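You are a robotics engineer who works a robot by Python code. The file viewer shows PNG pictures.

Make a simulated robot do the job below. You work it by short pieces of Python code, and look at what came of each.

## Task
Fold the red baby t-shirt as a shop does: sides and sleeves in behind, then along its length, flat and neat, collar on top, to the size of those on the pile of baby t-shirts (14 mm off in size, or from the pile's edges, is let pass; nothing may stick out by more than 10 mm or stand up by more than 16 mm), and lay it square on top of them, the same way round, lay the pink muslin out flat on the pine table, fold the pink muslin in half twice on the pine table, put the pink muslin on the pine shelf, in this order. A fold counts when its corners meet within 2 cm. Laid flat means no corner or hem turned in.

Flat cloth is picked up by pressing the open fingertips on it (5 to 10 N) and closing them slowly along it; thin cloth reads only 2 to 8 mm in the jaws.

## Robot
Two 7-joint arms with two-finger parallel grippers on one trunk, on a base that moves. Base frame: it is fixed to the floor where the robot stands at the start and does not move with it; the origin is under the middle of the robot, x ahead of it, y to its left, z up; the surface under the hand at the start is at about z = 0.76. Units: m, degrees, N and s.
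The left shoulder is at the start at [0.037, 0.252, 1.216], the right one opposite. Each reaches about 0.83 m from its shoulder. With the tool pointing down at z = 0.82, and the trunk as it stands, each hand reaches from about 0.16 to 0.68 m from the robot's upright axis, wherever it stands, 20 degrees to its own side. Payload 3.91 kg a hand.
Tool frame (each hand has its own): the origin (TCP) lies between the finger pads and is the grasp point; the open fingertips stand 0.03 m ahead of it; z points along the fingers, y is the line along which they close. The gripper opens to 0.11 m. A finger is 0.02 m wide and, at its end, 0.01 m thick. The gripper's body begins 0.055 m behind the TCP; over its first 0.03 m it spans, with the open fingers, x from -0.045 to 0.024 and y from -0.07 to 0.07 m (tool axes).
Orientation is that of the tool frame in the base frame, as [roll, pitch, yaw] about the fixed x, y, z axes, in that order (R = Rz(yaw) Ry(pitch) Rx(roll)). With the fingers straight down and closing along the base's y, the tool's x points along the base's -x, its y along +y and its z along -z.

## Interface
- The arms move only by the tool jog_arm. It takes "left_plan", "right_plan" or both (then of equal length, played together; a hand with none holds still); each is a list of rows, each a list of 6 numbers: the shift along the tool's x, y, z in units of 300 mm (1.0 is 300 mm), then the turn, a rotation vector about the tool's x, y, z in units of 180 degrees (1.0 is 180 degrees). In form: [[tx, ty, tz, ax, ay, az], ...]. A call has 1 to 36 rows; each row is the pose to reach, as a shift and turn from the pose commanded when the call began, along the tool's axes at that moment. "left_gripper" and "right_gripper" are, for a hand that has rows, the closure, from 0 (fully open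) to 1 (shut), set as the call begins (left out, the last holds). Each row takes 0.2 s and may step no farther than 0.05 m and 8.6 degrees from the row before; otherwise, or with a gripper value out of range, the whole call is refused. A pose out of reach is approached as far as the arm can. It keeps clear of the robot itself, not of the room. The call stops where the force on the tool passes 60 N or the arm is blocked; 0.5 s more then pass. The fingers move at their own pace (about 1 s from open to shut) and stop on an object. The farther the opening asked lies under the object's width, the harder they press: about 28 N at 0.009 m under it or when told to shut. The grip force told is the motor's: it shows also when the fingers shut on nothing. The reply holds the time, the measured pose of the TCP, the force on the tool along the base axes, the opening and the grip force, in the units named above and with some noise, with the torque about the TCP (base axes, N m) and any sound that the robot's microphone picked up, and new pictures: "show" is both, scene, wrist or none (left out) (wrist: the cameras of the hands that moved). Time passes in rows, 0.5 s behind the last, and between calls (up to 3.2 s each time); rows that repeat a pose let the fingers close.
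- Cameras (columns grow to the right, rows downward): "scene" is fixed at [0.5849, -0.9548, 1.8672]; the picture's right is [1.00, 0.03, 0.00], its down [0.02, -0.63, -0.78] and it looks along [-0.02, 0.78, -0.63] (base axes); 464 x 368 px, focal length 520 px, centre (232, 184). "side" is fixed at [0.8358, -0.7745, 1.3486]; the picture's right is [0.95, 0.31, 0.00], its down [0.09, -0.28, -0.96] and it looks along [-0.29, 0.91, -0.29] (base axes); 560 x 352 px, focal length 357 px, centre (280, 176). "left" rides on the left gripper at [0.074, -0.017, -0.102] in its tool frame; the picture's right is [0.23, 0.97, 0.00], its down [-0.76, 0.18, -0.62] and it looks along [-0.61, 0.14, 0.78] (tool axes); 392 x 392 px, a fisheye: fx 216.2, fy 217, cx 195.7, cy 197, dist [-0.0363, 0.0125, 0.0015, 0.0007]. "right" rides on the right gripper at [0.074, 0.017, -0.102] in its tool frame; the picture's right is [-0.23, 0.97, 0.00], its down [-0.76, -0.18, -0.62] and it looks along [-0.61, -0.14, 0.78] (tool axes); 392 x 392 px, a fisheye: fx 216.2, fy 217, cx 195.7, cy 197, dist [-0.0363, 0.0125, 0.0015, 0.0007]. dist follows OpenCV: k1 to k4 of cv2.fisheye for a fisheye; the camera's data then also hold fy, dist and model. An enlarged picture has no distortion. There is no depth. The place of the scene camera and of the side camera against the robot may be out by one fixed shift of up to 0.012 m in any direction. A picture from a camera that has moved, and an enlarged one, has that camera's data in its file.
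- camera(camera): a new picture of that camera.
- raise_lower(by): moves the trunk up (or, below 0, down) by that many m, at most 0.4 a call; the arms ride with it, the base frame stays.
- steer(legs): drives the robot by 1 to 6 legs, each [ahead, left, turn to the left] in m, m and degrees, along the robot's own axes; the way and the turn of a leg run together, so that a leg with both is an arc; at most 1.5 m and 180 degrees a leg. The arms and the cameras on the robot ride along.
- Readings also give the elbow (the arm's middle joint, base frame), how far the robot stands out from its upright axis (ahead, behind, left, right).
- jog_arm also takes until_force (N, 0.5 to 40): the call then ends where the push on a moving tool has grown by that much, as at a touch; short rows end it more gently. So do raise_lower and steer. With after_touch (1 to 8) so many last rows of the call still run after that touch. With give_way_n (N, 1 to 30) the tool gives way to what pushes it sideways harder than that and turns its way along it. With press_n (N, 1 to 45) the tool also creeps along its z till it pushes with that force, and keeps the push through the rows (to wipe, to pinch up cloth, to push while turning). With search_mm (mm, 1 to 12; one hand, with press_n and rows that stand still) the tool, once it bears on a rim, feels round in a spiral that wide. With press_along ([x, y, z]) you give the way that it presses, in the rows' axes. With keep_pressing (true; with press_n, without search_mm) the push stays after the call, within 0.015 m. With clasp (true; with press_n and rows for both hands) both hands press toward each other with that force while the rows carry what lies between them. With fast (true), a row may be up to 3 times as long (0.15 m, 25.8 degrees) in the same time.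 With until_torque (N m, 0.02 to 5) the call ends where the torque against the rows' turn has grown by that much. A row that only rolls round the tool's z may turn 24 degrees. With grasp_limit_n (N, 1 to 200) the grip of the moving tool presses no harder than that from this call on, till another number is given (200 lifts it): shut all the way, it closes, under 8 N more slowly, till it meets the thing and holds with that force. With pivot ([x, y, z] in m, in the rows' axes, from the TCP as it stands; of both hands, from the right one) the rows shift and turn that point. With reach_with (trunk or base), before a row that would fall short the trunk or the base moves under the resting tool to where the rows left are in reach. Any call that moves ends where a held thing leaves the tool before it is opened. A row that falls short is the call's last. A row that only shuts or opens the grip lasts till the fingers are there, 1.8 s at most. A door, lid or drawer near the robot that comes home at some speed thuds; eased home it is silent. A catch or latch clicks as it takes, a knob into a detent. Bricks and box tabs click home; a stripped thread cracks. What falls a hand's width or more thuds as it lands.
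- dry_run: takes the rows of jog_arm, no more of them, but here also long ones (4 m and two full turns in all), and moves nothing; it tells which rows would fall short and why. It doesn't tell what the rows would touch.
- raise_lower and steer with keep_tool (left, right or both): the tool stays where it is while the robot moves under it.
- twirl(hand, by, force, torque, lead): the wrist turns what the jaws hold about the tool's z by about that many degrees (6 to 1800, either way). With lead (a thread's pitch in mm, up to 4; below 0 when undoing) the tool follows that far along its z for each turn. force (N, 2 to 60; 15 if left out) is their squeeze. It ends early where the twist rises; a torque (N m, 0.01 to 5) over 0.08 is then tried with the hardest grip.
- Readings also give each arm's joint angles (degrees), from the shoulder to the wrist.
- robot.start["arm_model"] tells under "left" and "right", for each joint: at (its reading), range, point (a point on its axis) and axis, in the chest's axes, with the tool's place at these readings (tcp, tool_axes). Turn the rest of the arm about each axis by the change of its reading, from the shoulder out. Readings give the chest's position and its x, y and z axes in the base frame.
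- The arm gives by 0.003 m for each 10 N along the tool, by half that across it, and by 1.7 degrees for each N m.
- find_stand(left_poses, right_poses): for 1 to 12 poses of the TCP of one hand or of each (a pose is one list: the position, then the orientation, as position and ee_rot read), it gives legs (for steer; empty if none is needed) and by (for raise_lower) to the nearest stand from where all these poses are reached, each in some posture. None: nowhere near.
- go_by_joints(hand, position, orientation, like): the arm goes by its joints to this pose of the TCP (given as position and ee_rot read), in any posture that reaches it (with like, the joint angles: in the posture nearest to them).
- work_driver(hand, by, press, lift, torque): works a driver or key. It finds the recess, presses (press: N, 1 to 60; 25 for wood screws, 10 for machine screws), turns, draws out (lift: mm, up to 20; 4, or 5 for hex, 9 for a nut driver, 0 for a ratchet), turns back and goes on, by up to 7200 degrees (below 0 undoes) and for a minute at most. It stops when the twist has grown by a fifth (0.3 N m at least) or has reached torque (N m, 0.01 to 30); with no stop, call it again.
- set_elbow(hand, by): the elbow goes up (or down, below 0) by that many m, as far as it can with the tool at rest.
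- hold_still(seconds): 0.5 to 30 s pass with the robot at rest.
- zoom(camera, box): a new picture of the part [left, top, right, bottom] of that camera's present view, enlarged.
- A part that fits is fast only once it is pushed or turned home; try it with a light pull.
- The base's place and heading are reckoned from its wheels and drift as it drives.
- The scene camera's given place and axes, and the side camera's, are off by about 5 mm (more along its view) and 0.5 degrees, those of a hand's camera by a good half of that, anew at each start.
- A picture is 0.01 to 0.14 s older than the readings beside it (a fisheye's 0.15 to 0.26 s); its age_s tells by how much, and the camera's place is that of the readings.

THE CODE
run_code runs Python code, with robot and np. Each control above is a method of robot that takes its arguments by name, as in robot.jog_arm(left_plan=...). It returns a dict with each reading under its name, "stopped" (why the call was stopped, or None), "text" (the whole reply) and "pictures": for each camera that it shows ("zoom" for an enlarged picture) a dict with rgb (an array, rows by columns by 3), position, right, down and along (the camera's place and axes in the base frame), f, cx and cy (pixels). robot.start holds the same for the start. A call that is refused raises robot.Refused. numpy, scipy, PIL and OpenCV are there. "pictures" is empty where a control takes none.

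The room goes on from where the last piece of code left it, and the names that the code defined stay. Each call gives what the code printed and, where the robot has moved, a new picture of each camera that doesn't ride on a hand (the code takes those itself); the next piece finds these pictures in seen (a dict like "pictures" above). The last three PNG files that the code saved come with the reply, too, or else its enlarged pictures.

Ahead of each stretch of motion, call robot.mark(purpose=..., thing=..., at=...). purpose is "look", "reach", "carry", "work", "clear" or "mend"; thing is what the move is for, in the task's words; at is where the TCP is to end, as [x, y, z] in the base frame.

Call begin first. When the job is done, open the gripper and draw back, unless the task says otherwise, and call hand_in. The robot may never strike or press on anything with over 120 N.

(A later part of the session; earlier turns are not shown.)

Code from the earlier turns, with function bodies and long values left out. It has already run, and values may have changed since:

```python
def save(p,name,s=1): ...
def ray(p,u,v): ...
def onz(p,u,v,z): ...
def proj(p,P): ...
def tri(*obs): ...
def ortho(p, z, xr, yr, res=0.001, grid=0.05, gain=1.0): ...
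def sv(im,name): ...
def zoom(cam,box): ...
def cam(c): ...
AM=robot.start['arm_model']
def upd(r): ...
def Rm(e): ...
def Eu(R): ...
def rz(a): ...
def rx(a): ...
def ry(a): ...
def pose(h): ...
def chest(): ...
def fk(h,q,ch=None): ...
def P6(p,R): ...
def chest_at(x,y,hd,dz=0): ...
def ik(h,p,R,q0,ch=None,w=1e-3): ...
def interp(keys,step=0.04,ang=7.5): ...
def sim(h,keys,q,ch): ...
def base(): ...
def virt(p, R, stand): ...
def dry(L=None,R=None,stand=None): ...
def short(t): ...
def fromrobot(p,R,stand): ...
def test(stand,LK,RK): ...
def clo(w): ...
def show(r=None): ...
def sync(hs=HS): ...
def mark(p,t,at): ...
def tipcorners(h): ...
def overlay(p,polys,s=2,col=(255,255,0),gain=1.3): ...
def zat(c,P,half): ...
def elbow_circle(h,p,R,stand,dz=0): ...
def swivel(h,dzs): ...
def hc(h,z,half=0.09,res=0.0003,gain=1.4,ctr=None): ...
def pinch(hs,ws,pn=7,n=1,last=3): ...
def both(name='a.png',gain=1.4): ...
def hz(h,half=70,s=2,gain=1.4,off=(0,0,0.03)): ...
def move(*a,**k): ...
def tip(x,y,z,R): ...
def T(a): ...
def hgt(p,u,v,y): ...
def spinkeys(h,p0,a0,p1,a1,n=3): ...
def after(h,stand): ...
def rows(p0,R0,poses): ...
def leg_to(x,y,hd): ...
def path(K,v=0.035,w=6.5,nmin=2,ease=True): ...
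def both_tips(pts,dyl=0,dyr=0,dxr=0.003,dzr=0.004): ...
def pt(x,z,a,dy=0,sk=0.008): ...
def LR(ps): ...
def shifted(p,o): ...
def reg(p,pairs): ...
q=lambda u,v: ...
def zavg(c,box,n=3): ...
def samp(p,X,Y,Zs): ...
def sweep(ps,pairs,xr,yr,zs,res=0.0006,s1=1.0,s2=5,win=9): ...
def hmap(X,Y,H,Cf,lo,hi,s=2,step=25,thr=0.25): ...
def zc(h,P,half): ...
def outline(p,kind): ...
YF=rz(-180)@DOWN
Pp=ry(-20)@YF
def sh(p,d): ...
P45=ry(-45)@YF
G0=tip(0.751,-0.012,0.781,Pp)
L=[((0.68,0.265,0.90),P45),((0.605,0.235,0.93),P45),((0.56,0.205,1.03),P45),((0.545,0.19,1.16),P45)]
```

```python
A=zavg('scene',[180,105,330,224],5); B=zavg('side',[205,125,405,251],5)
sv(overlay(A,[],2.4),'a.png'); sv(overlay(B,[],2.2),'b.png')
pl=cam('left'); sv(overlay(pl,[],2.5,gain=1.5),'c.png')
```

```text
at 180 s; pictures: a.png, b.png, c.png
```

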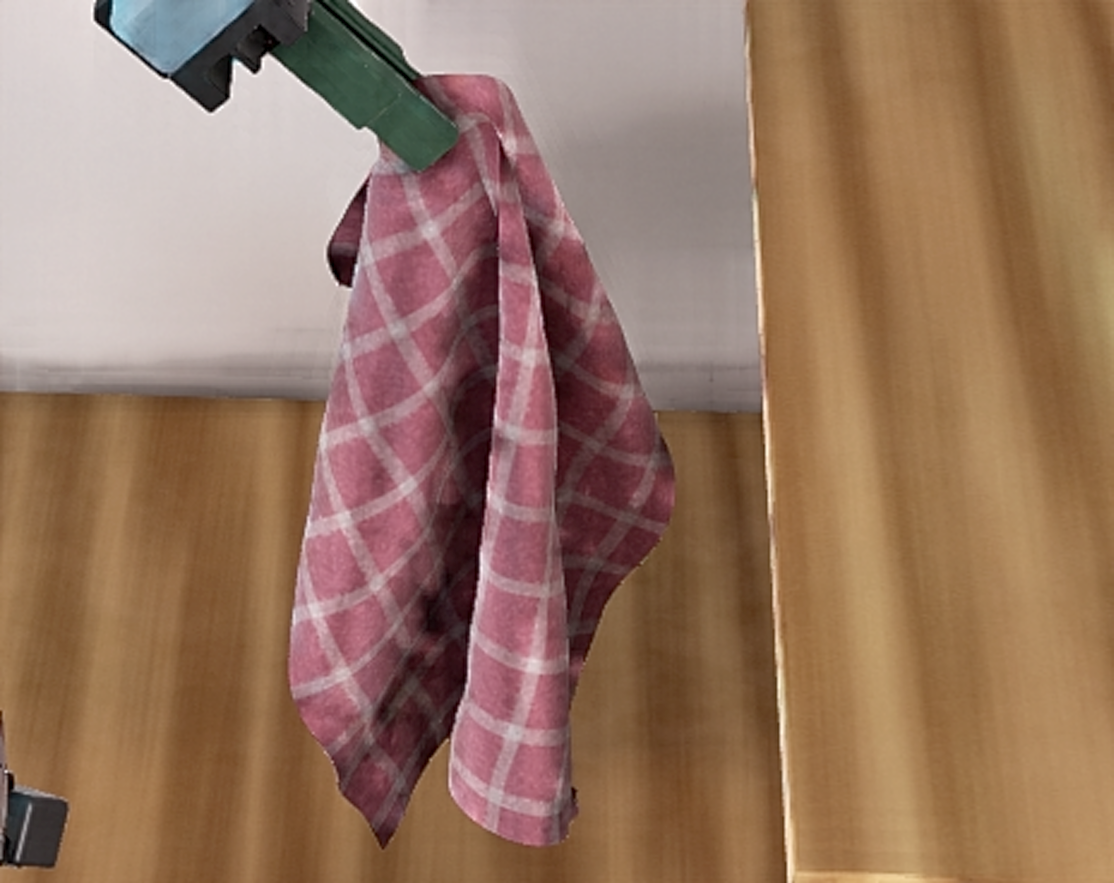

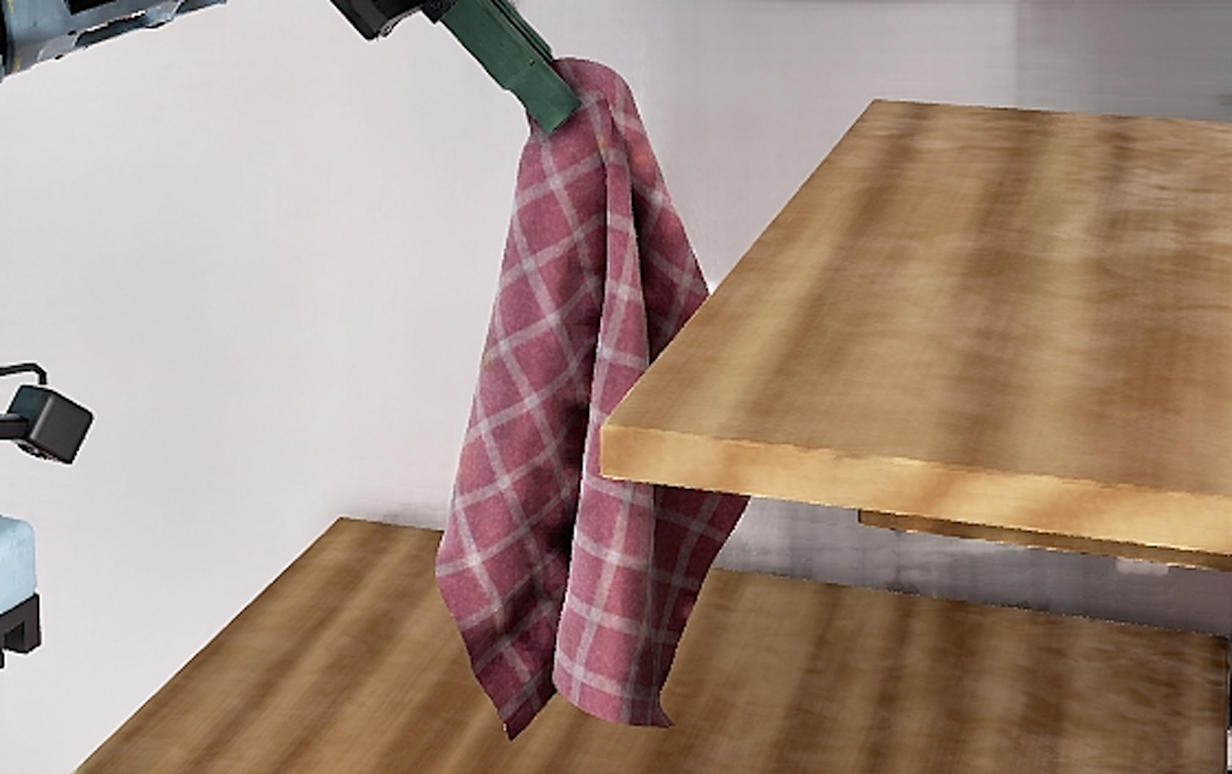

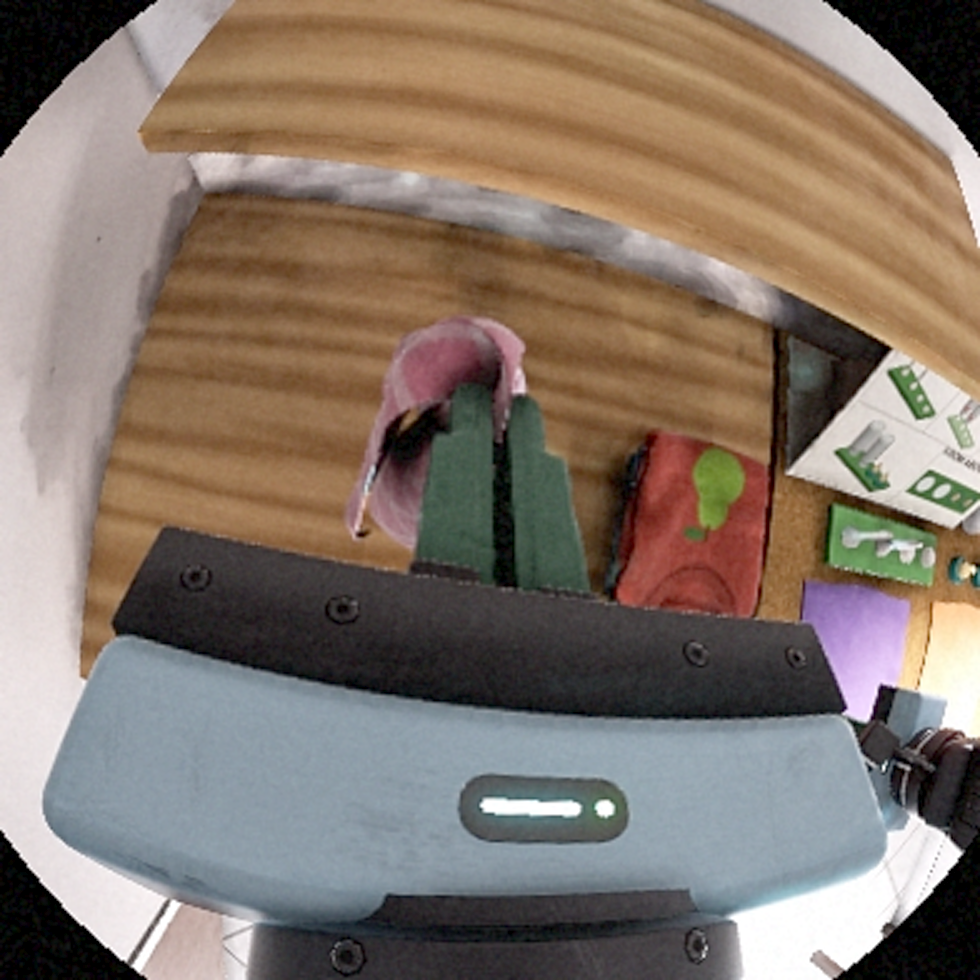

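```python
for nm,(a_,b_) in dict(c1=((385,848),(512,740)),c2=((575,790),(672,727)),tubeL=((452,785),(555,685)),tubeB=((530,843),(625,724)),left=((292,690),(437,572)),tip=((420,172),(548,135)),x1=((512,733),(603,632))).items():
    X,e=tri((A,a_[0]/2.4,a_[1]/2.4),(B,b_[0]/2.2,b_[1]/2.2)); print(nm,X.round(4),np.round(e,4))
print(tipcorners('left'))
A2=zavg('scene',[208,168,288,231],6); B2=zavg('side',[255,195,350,255],6)
sv(overlay(A2,[],2.2,gain=1.5),'a.png'); sv(overlay(B2,[],2,gain=1.5),'b.png')
pr=cam('right'); sv(overlay(pr,[],2,gain=1.5),'c.png')
```

```text
c1 [0.5505 0.1825 0.8134] [0.0012 0.0012]
c2 [0.6265 0.2146 0.8173] [0.0006 0.0006]
tubeL [0.5759 0.176  0.8523] [0.0005 0.0005]
tubeB [0.6109 0.1612 0.8407] [0.0049 0.0049]
left [0.5152 0.1697 0.9066] [0.001 0.001]
tip [0.5622 0.1966 1.1248] [0.0006 0.0006]
x1 [0.6    0.1704 0.8863] [0.001 0.001]
[array([[0.55869275, 0.189     , 1.13349109],
       [0.57285955, 0.189     , 1.14760852],
       [0.57285955, 0.179     , 1.14760852],
       [0.55869275, 0.179     , 1.13349109]]), array([[0.55869275, 0.1918    , 1.13349109],
       [0.57285955, 0.1918    , 1.14760852],
       [0.57285955, 0.2018    , 1.14760852],
       [0.55869275, 0.2018    , 1.13349109]])]
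at 180 s; pictures: a.png, b.png, c.png
```

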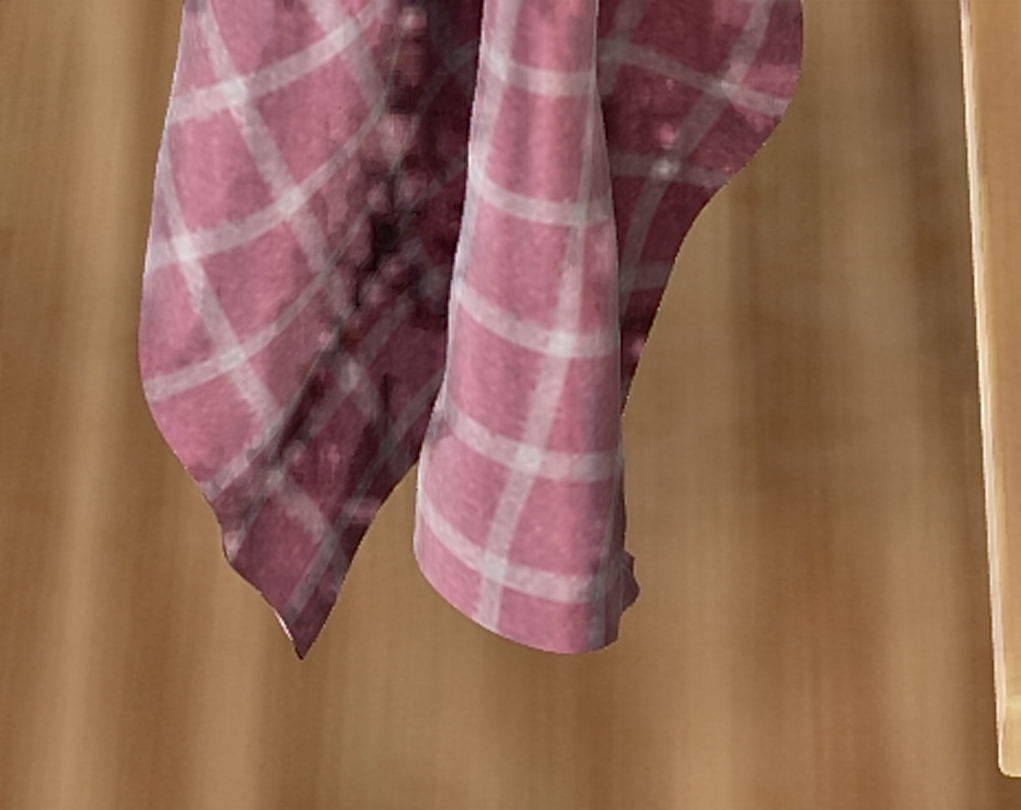

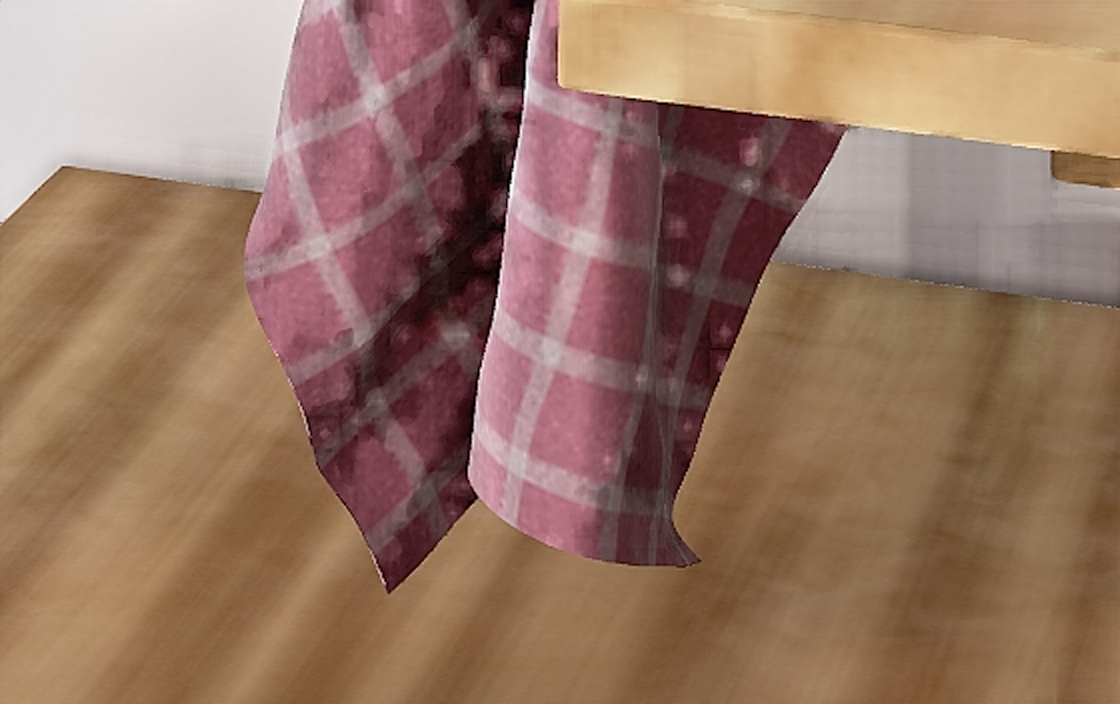

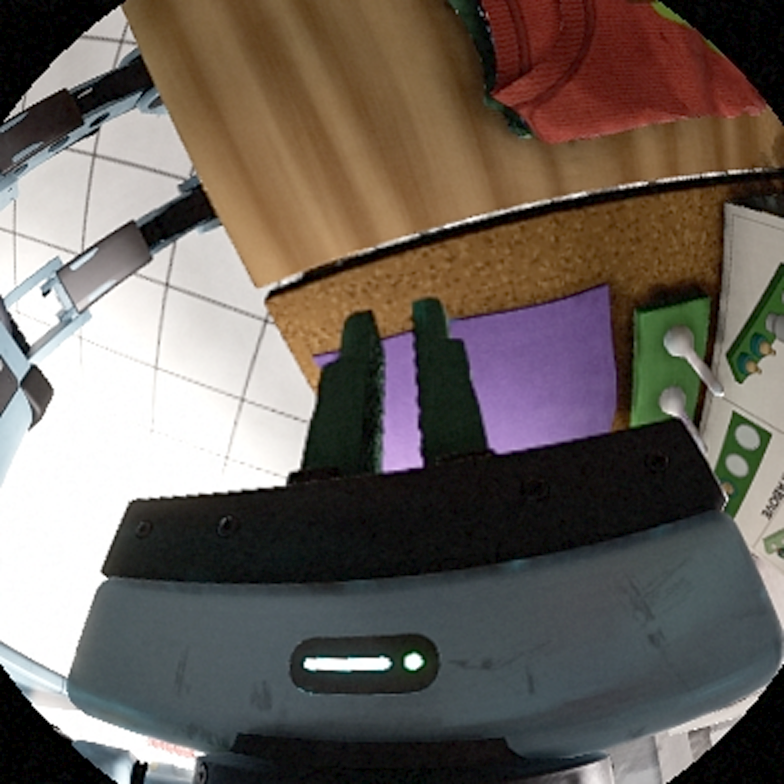

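```python
def elb(h,p,R,stand=None):
    cp,cR=chest()
    if stand is not None:
        b,hd=base(); M=rz(stand[2]-hd); cp=np.array([stand[0],stand[1],0])+M@(cp-b); cR=M@cR
    S=cp+cR@np.array(AM[h]['point'][1]); W=np.array(p)-0.19*R[:,2]
    d=np.linalg.norm(W-S); u=(W-S)/d; a=(d*d+0.334**2-0.309**2)/(2*d); rr=np.sqrt(max(0,0.334**2-a*a)); C=S+a*u
    return round(float(d),3),round(float(C[1]+rr*np.sqrt(1-u[1]**2)),3)
L=[((0.538,0.148,1.125),ry(-30)@YF),((0.558,0.20,1.05),rx(10)@ry(-13)@YF),((0.577,0.285,0.95),rx(20)@ry(-6)@YF),((0.587,0.36,0.845),rx(22)@ry(-5)@YF)]
print([elb('left',p,R) for p,R in L]); print([(p+R@np.array([0.1,0,-0.102])).round(3) for p,R in L])
move(L=L,only=True)
```

```text
[(0.368, 0.444), (0.412, 0.445), (0.436, 0.467), (0.466, 0.489)]
[array([0.574, 0.148, 1.263]), array([0.632, 0.179, 1.17 ]), array([0.666, 0.247, 1.055]), array([0.678, 0.319, 0.947])]
DRY 15 every row is in reach
at 180 s; pictures: scene, side
```

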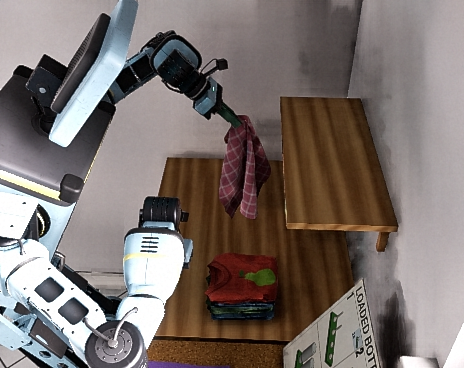

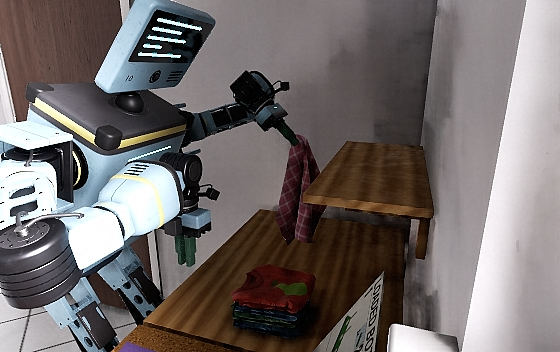

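```python
L=[((0.535,0.148,1.125),ry(-30)@YF),((0.543,0.20,1.05),rx(10)@ry(-15)@YF),((0.556,0.285,0.95),rx(22)@ry(-10)@YF),((0.575,0.355,0.845),rx(25)@ry(-5)@YF)]
print([elb('left',p,R) for p,R in L]); print([(p+R@np.array([0.1,0,-0.102])).round(3) for p,R in L])
mark('carry','pink muslin',L[-1][0])
r=move(L=L,v=0.025)
A=zavg('scene',[170,140,310,251],4); B=zavg('side',[205,175,375,282],4)
sv(overlay(A,[],2.2),'a.png'); sv(overlay(B,[],2),'b.png')
```

```text
[(0.365, 0.445), (0.391, 0.452), (0.402, 0.478), (0.454, 0.488)]
[array([0.571, 0.148, 1.263]), array([0.613, 0.178, 1.173]), array([0.637, 0.241, 1.059]), array([0.666, 0.308, 0.945])]
left [0.576, 0.3551, 0.8434] [-155.3, -4.6, -2.3] F [-0.6, -0.3, 0.2] w 0.0028 g 28.2 elb [0.349, 0.4859, 1.1] q [108.1, 52.6, -99.7, 100.6, -117.8, 91.1, 51.9]
right [0.4079, -0.1686, 0.9585] [-179.9, 0.3, 82.4] F [-0.5, 0.0, 0.1] w 0.0123 g 0.1 elb [0.3679, -0.4689, 1.095] q [105.6, 42.7, -76.1, 133.0, -91.5, 100.5, 5.7]
t 184.4 base [0.0511, -0.0039, -1.2] chest [0.0985, -0.0073, 1.1475] out [0.6, 0.29, 0.57, 0.53] stopped None
left joints allow a turn about the tool's z of: [230.0, -140.0]
stops so far: 1
at 184 s; pictures: scene, side, a.png, b.png
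```

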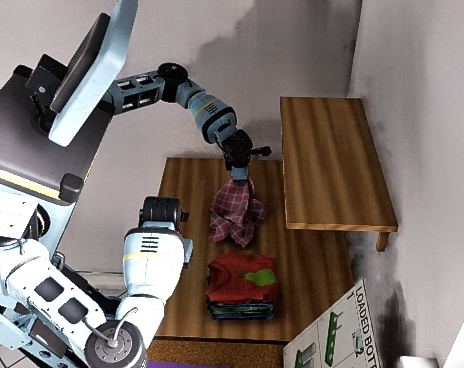

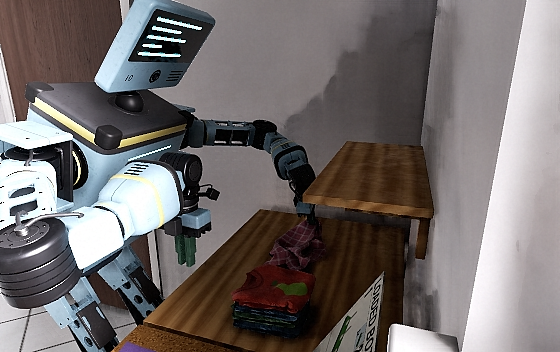

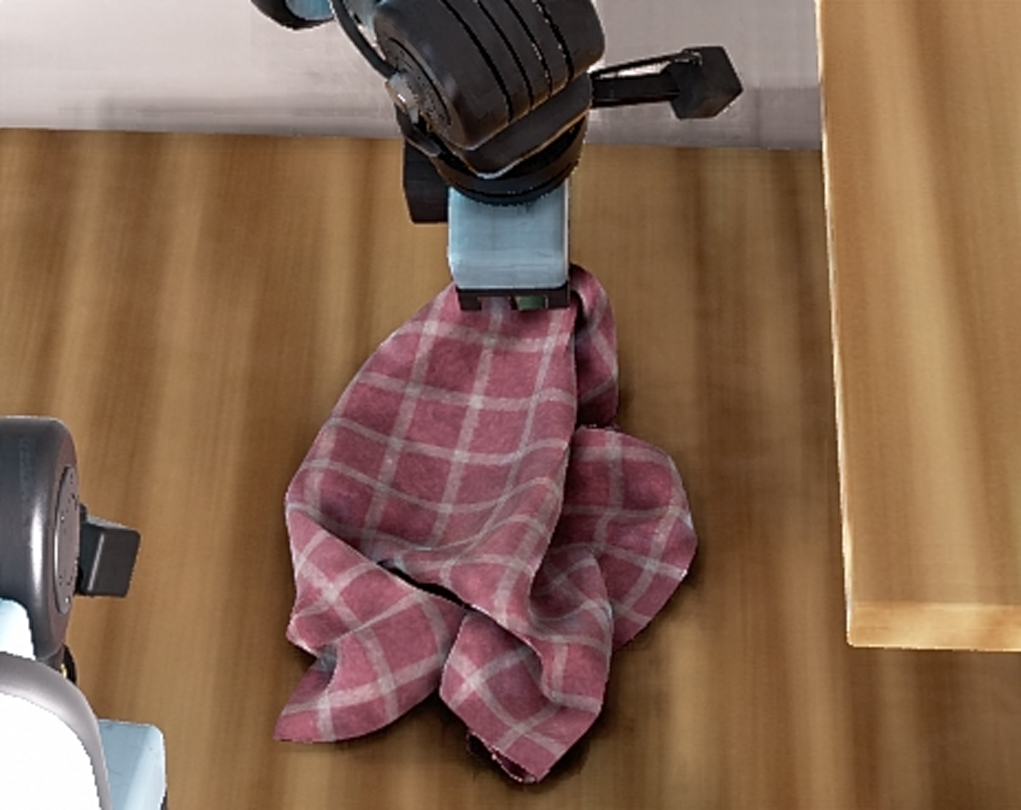

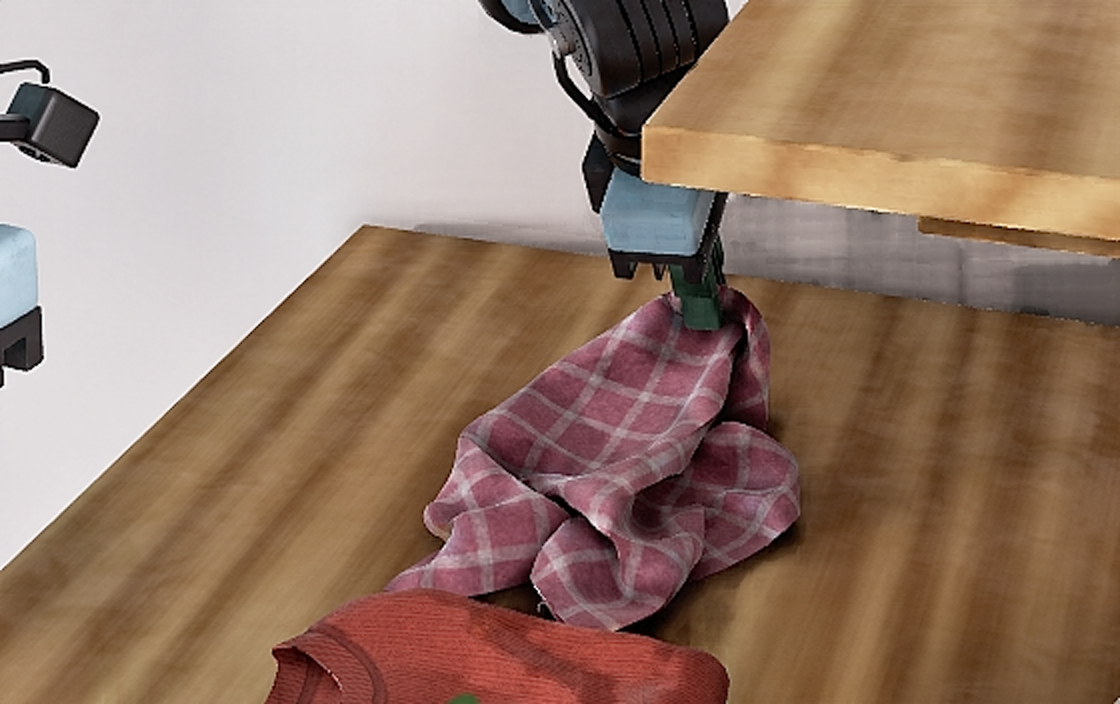

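```python
A2=zavg('scene',[198,196,274,256],8); sv(overlay(A2,[],2.4,gain=1.5),'a.png')
pl=cam('left'); sv(overlay(pl,[],2,gain=1.5),'c.png')
print(onz(A,275/2.2,742/2.2,0.755),onz(A,468/2.2,735/2.2,0.755),onz(A,540/2.2,780/2.2,0.757))
Z1=zc('left',(0.56,0.17,0.765),60); sv(overlay(Z1,[],2.4,gain=1.6),'b.png')
```

```text
[0.47866509 0.14338075 0.755     ] [0.55771104 0.14982777 0.755     ] [0.58761675 0.12319283 0.757     ]
at 184 s; pictures: a.png, c.png, b.png
```

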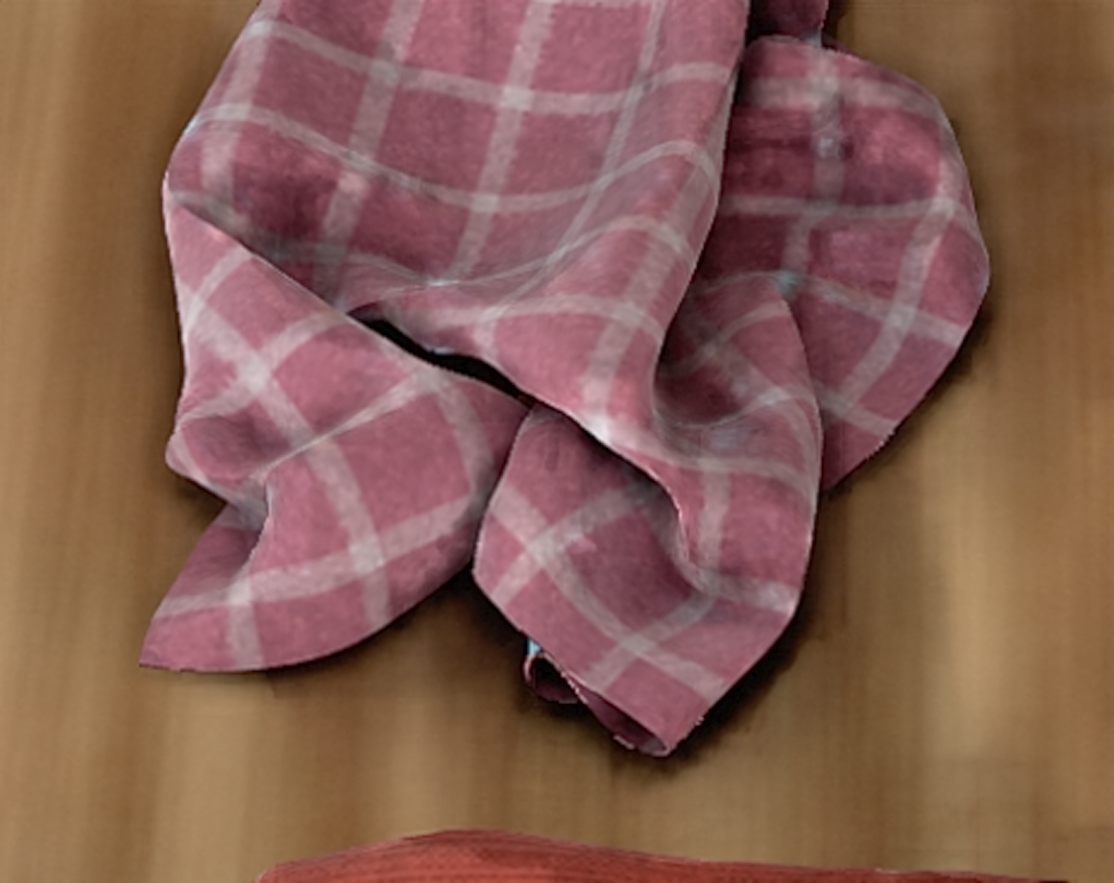

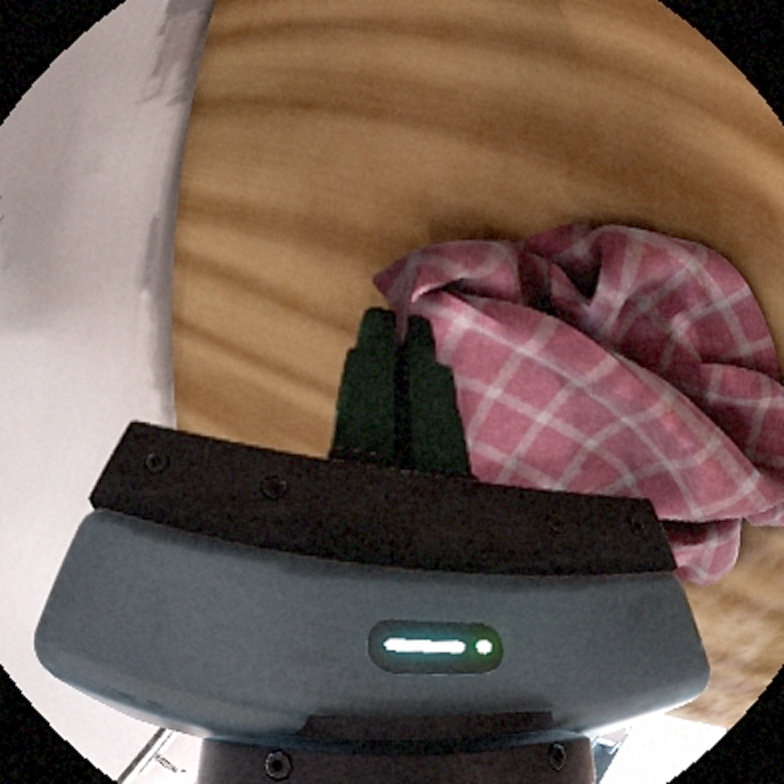

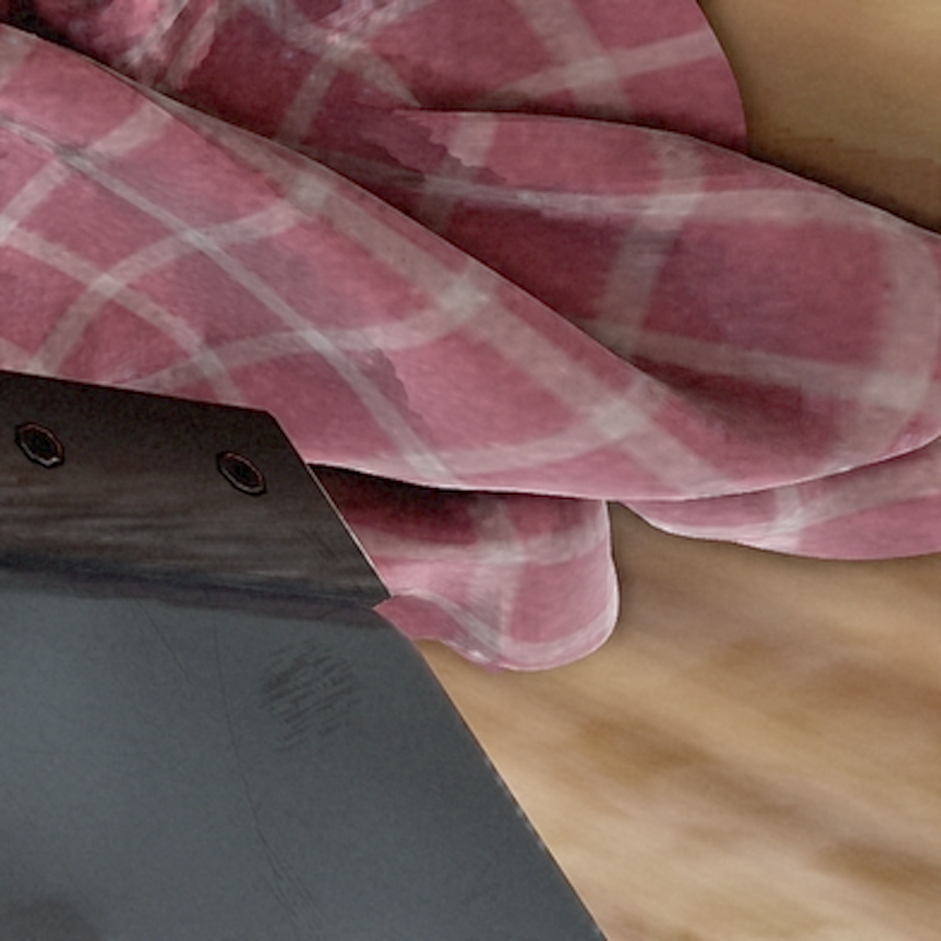

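```python
p0,R0=pose('left')
mark('reach','pink muslin (free corner)',(0.488,0.138,0.83))
r=move(L=[(p0+np.array([0,0.004,0.002]),R0)],gl=0.034,nmin=3,ease=False,quiet=True)
L=[((0.572,0.345,0.885),rx(24)@ry(-4)@YF),((0.53,0.24,0.895),rx(10)@YF),((0.492,0.145,0.862),YF),((0.488,0.138,0.835),YF)]
print([elb('left',p,R) for p,R in L])
r=move(L=L,v=0.035)
A=zavg('scene',[170,160,310,271],4)
sv(overlay(A,[],2.2),'a.png'); sv(hc('left',0.765,0.09),'b.png'); sv(overlay(cam('left'),[],2),'c.png')
```

```text
[(0.445, 0.488), (0.414, 0.468), (0.393, 0.435), (0.398, 0.429)]
left [0.4881, 0.138, 0.834] [-179.8, 0.0, 0.3] F [0.1, 0.3, 0.6] w 0.0336 g 0.0 elb [0.393, 0.427, 1.0691] q [102.5, 39.4, -93.7, 114.2, -105.4, 83.2, 77.5]
right [0.408, -0.1685, 0.9584] [-179.9, 0.4, 82.4] F [-0.6, 0.0, 0.3] w 0.0123 g 0.1 elb [0.3679, -0.4689, 1.095] q [105.6, 42.6, -76.1, 133.0, -91.5, 100.5, 5.7]
t 187.9 base [0.0511, -0.0039, -1.2] chest [0.0986, -0.0072, 1.1475] out [0.53, 0.29, 0.51, 0.53] stopped None
left joints allow a turn about the tool's z of: [250.0, -100.0]
stops so far: 1
at 188 s; pictures: scene, side, a.png, b.png, c.png
```

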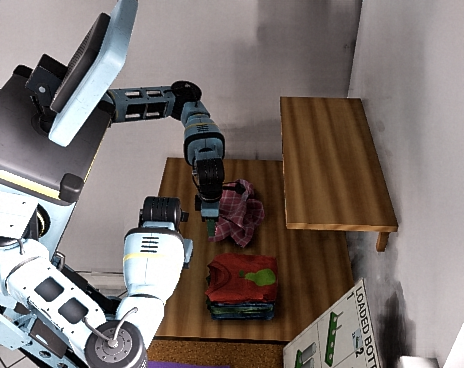

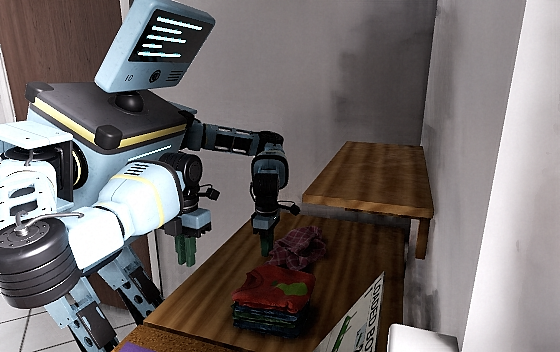

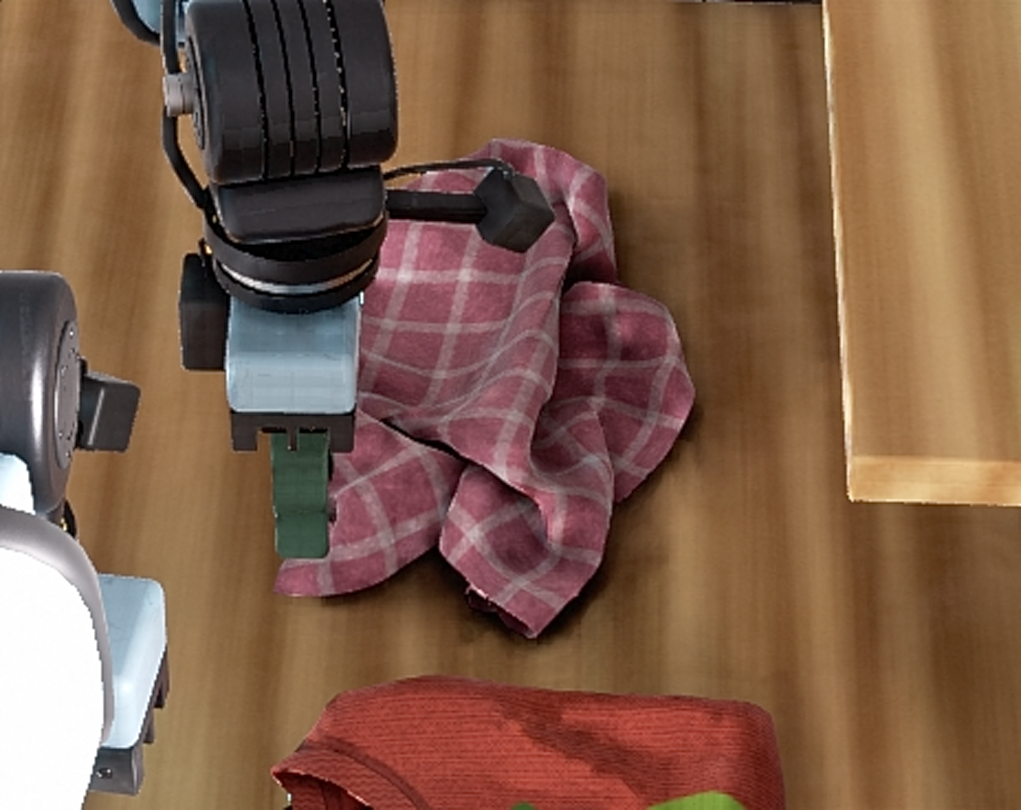

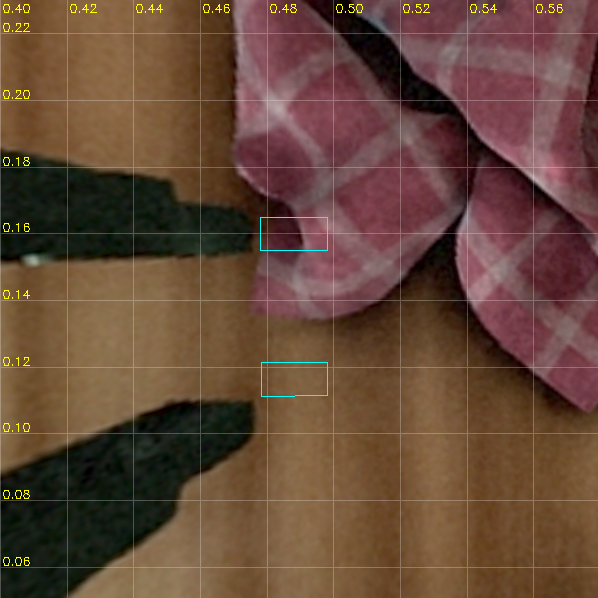

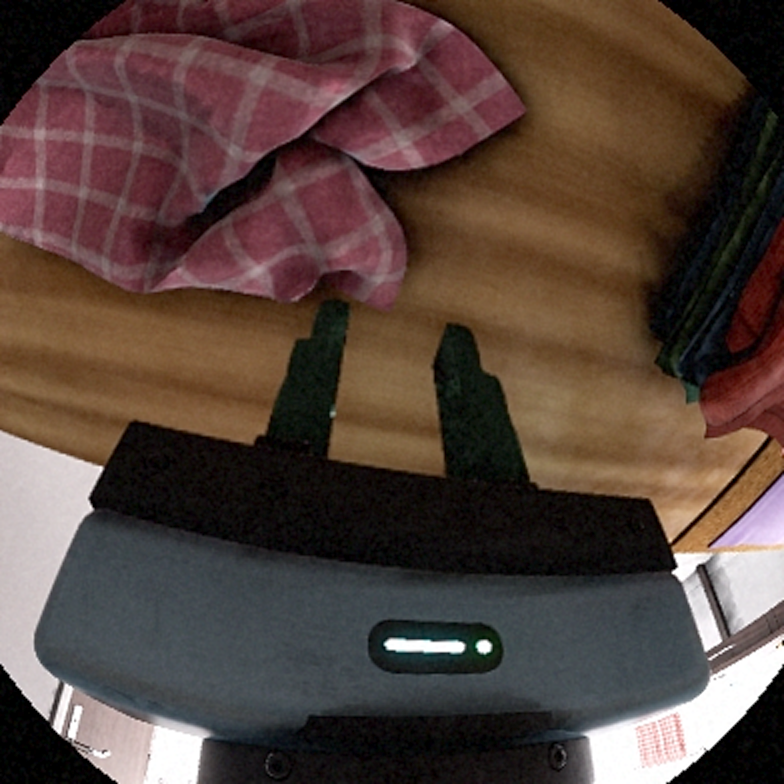

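```python
mark('reach','pink muslin (free corner)',(0.488,0.143,0.79))
r=move(L=[((0.488,0.143,0.80),YF)],v=0.015,quiet=True)
r=move(L=[((0.488,0.143,0.793),YF)],v=0.006,hold=5,press_n=7,ease=False)
sv(hz('left',50),'a.png')
```

```text
left [0.4875, 0.1431, 0.7899] [180.0, -0.1, -0.3] F [-0.4, 1.0, 6.0] w 0.0339 g 0.9 elb [0.3859, 0.4269, 1.047] q [97.9, 39.3, -95.7, 111.2, -110.2, 79.2, 75.4]
right [0.4076, -0.1687, 0.9585] [-179.9, 0.3, 82.4] F [-0.6, 0.1, 0.1] w 0.0123 g 0.0 elb [0.3679, -0.4689, 1.095] q [105.6, 42.7, -76.1, 133.0, -91.5, 100.5, 5.7]
t 190.8 base [0.0511, -0.0039, -1.2] chest [0.0982, -0.0073, 1.1475] out [0.53, 0.29, 0.51, 0.53] stopped None
left joints allow a turn about the tool's z of: [250.0, -100.0]
stops so far: 1
at 191 s; pictures: scene, side, a.png
```

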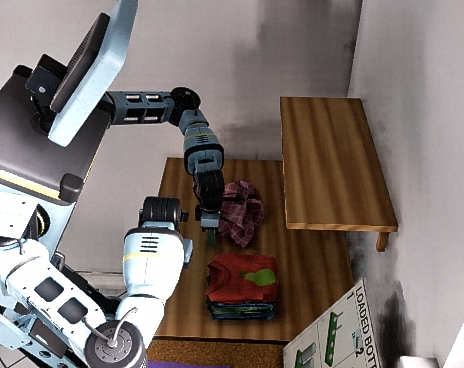

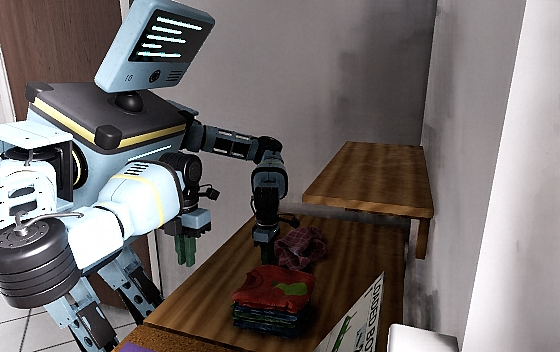

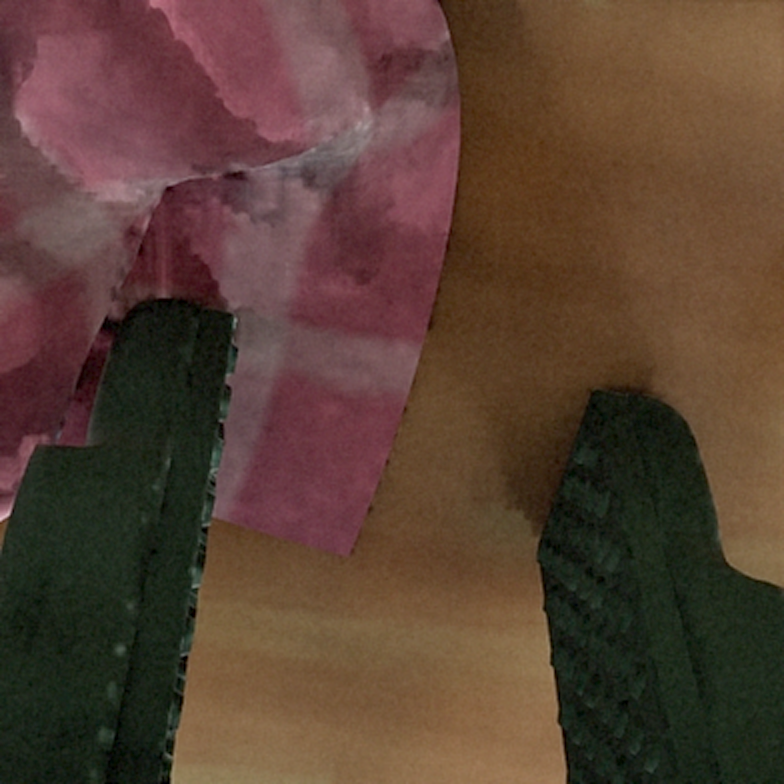

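```python
pinch(['left'],[0.017,0.0],last=1)
sv(hz('left',50),'a.png'); sv(overlay(zavg('scene',[185,205,255,260],3),[],2),'b.png')
```

```text
0.017 [(0.7901, [-0.3, 1.6, 5.9], 0.0171, 0.4)] 191.4 None
0.0 [(0.7901, [-0.5, 1.2, 5.7], 0.0, 22.2)] 192.4 None
at 192 s; pictures: scene, side, a.png, b.png
```

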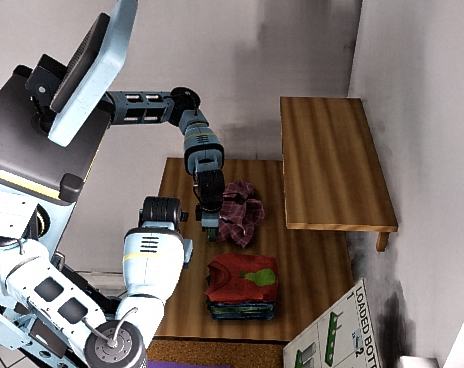

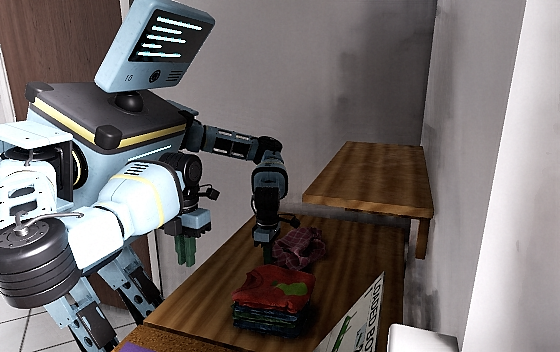

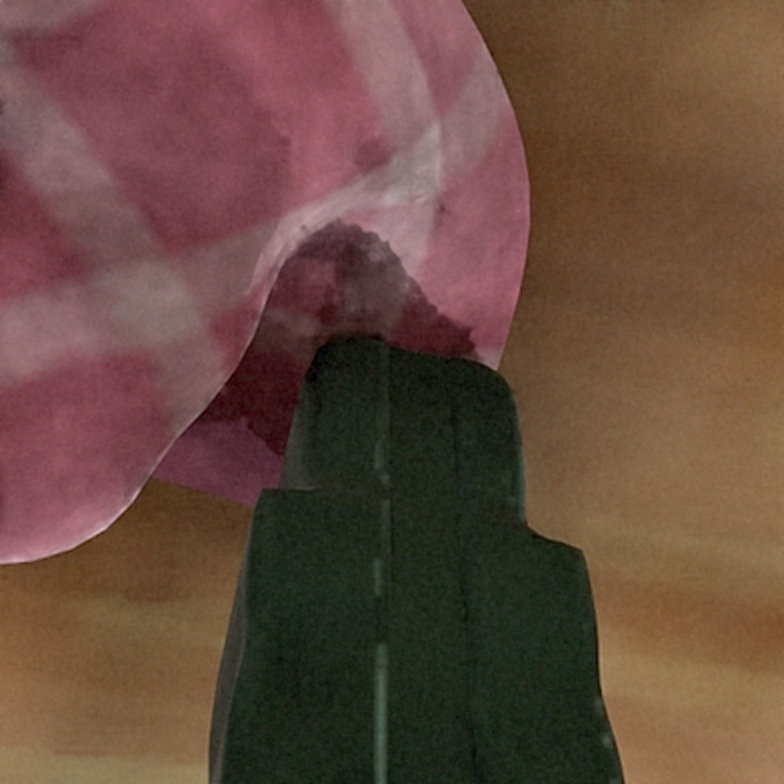

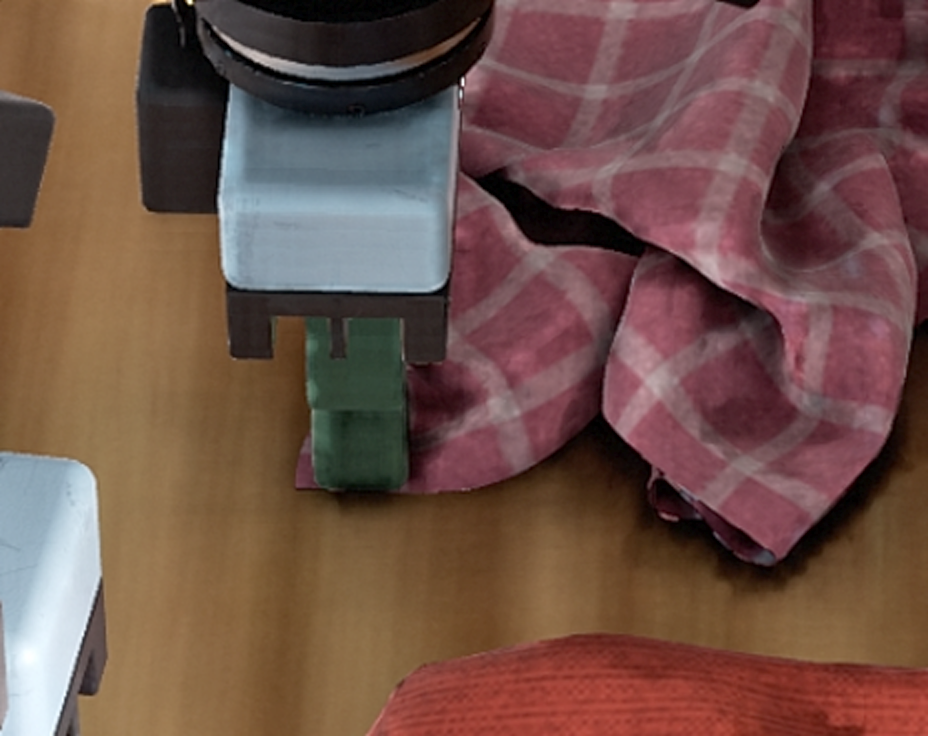

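```python
mark('mend','pink muslin (free corner)',(0.455,0.105,0.79))
p0,_=pose('left')
r=move(L=[((0.455,0.105,p0[2]),YF)],v=0.012,press_n=6)
sv(hz('left',70),'a.png'); sv(overlay(zavg('scene',[180,200,270,271],3),[],2),'b.png'); sv(hc('left',0.761,0.07,0.0002),'c.png')
```

```text
left [0.4558, 0.1057, 0.79] [179.8, -0.2, -0.1] F [1.7, 1.6, 7.4] w 0.0 g 21.8 elb [0.3959, 0.404, 1.0349] q [96.3, 34.7, -95.7, 115.1, -112.8, 81.7, 84.0]
right [0.4077, -0.1686, 0.9586] [-180.0, 0.4, 82.4] F [-0.6, 0.0, 0.2] w 0.0123 g 0.0 elb [0.3679, -0.4689, 1.095] q [105.6, 42.6, -76.1, 133.0, -91.5, 100.5, 5.7]
t 194.2 base [0.0511, -0.0039, -1.2] chest [0.0982, -0.0073, 1.1476] out [0.5, 0.29, 0.48, 0.53] stopped None
left joints allow a turn about the tool's z of: [260.0, -110.0]
stops so far: 1
at 194 s; pictures: scene, side, a.png, b.png, c.png
```

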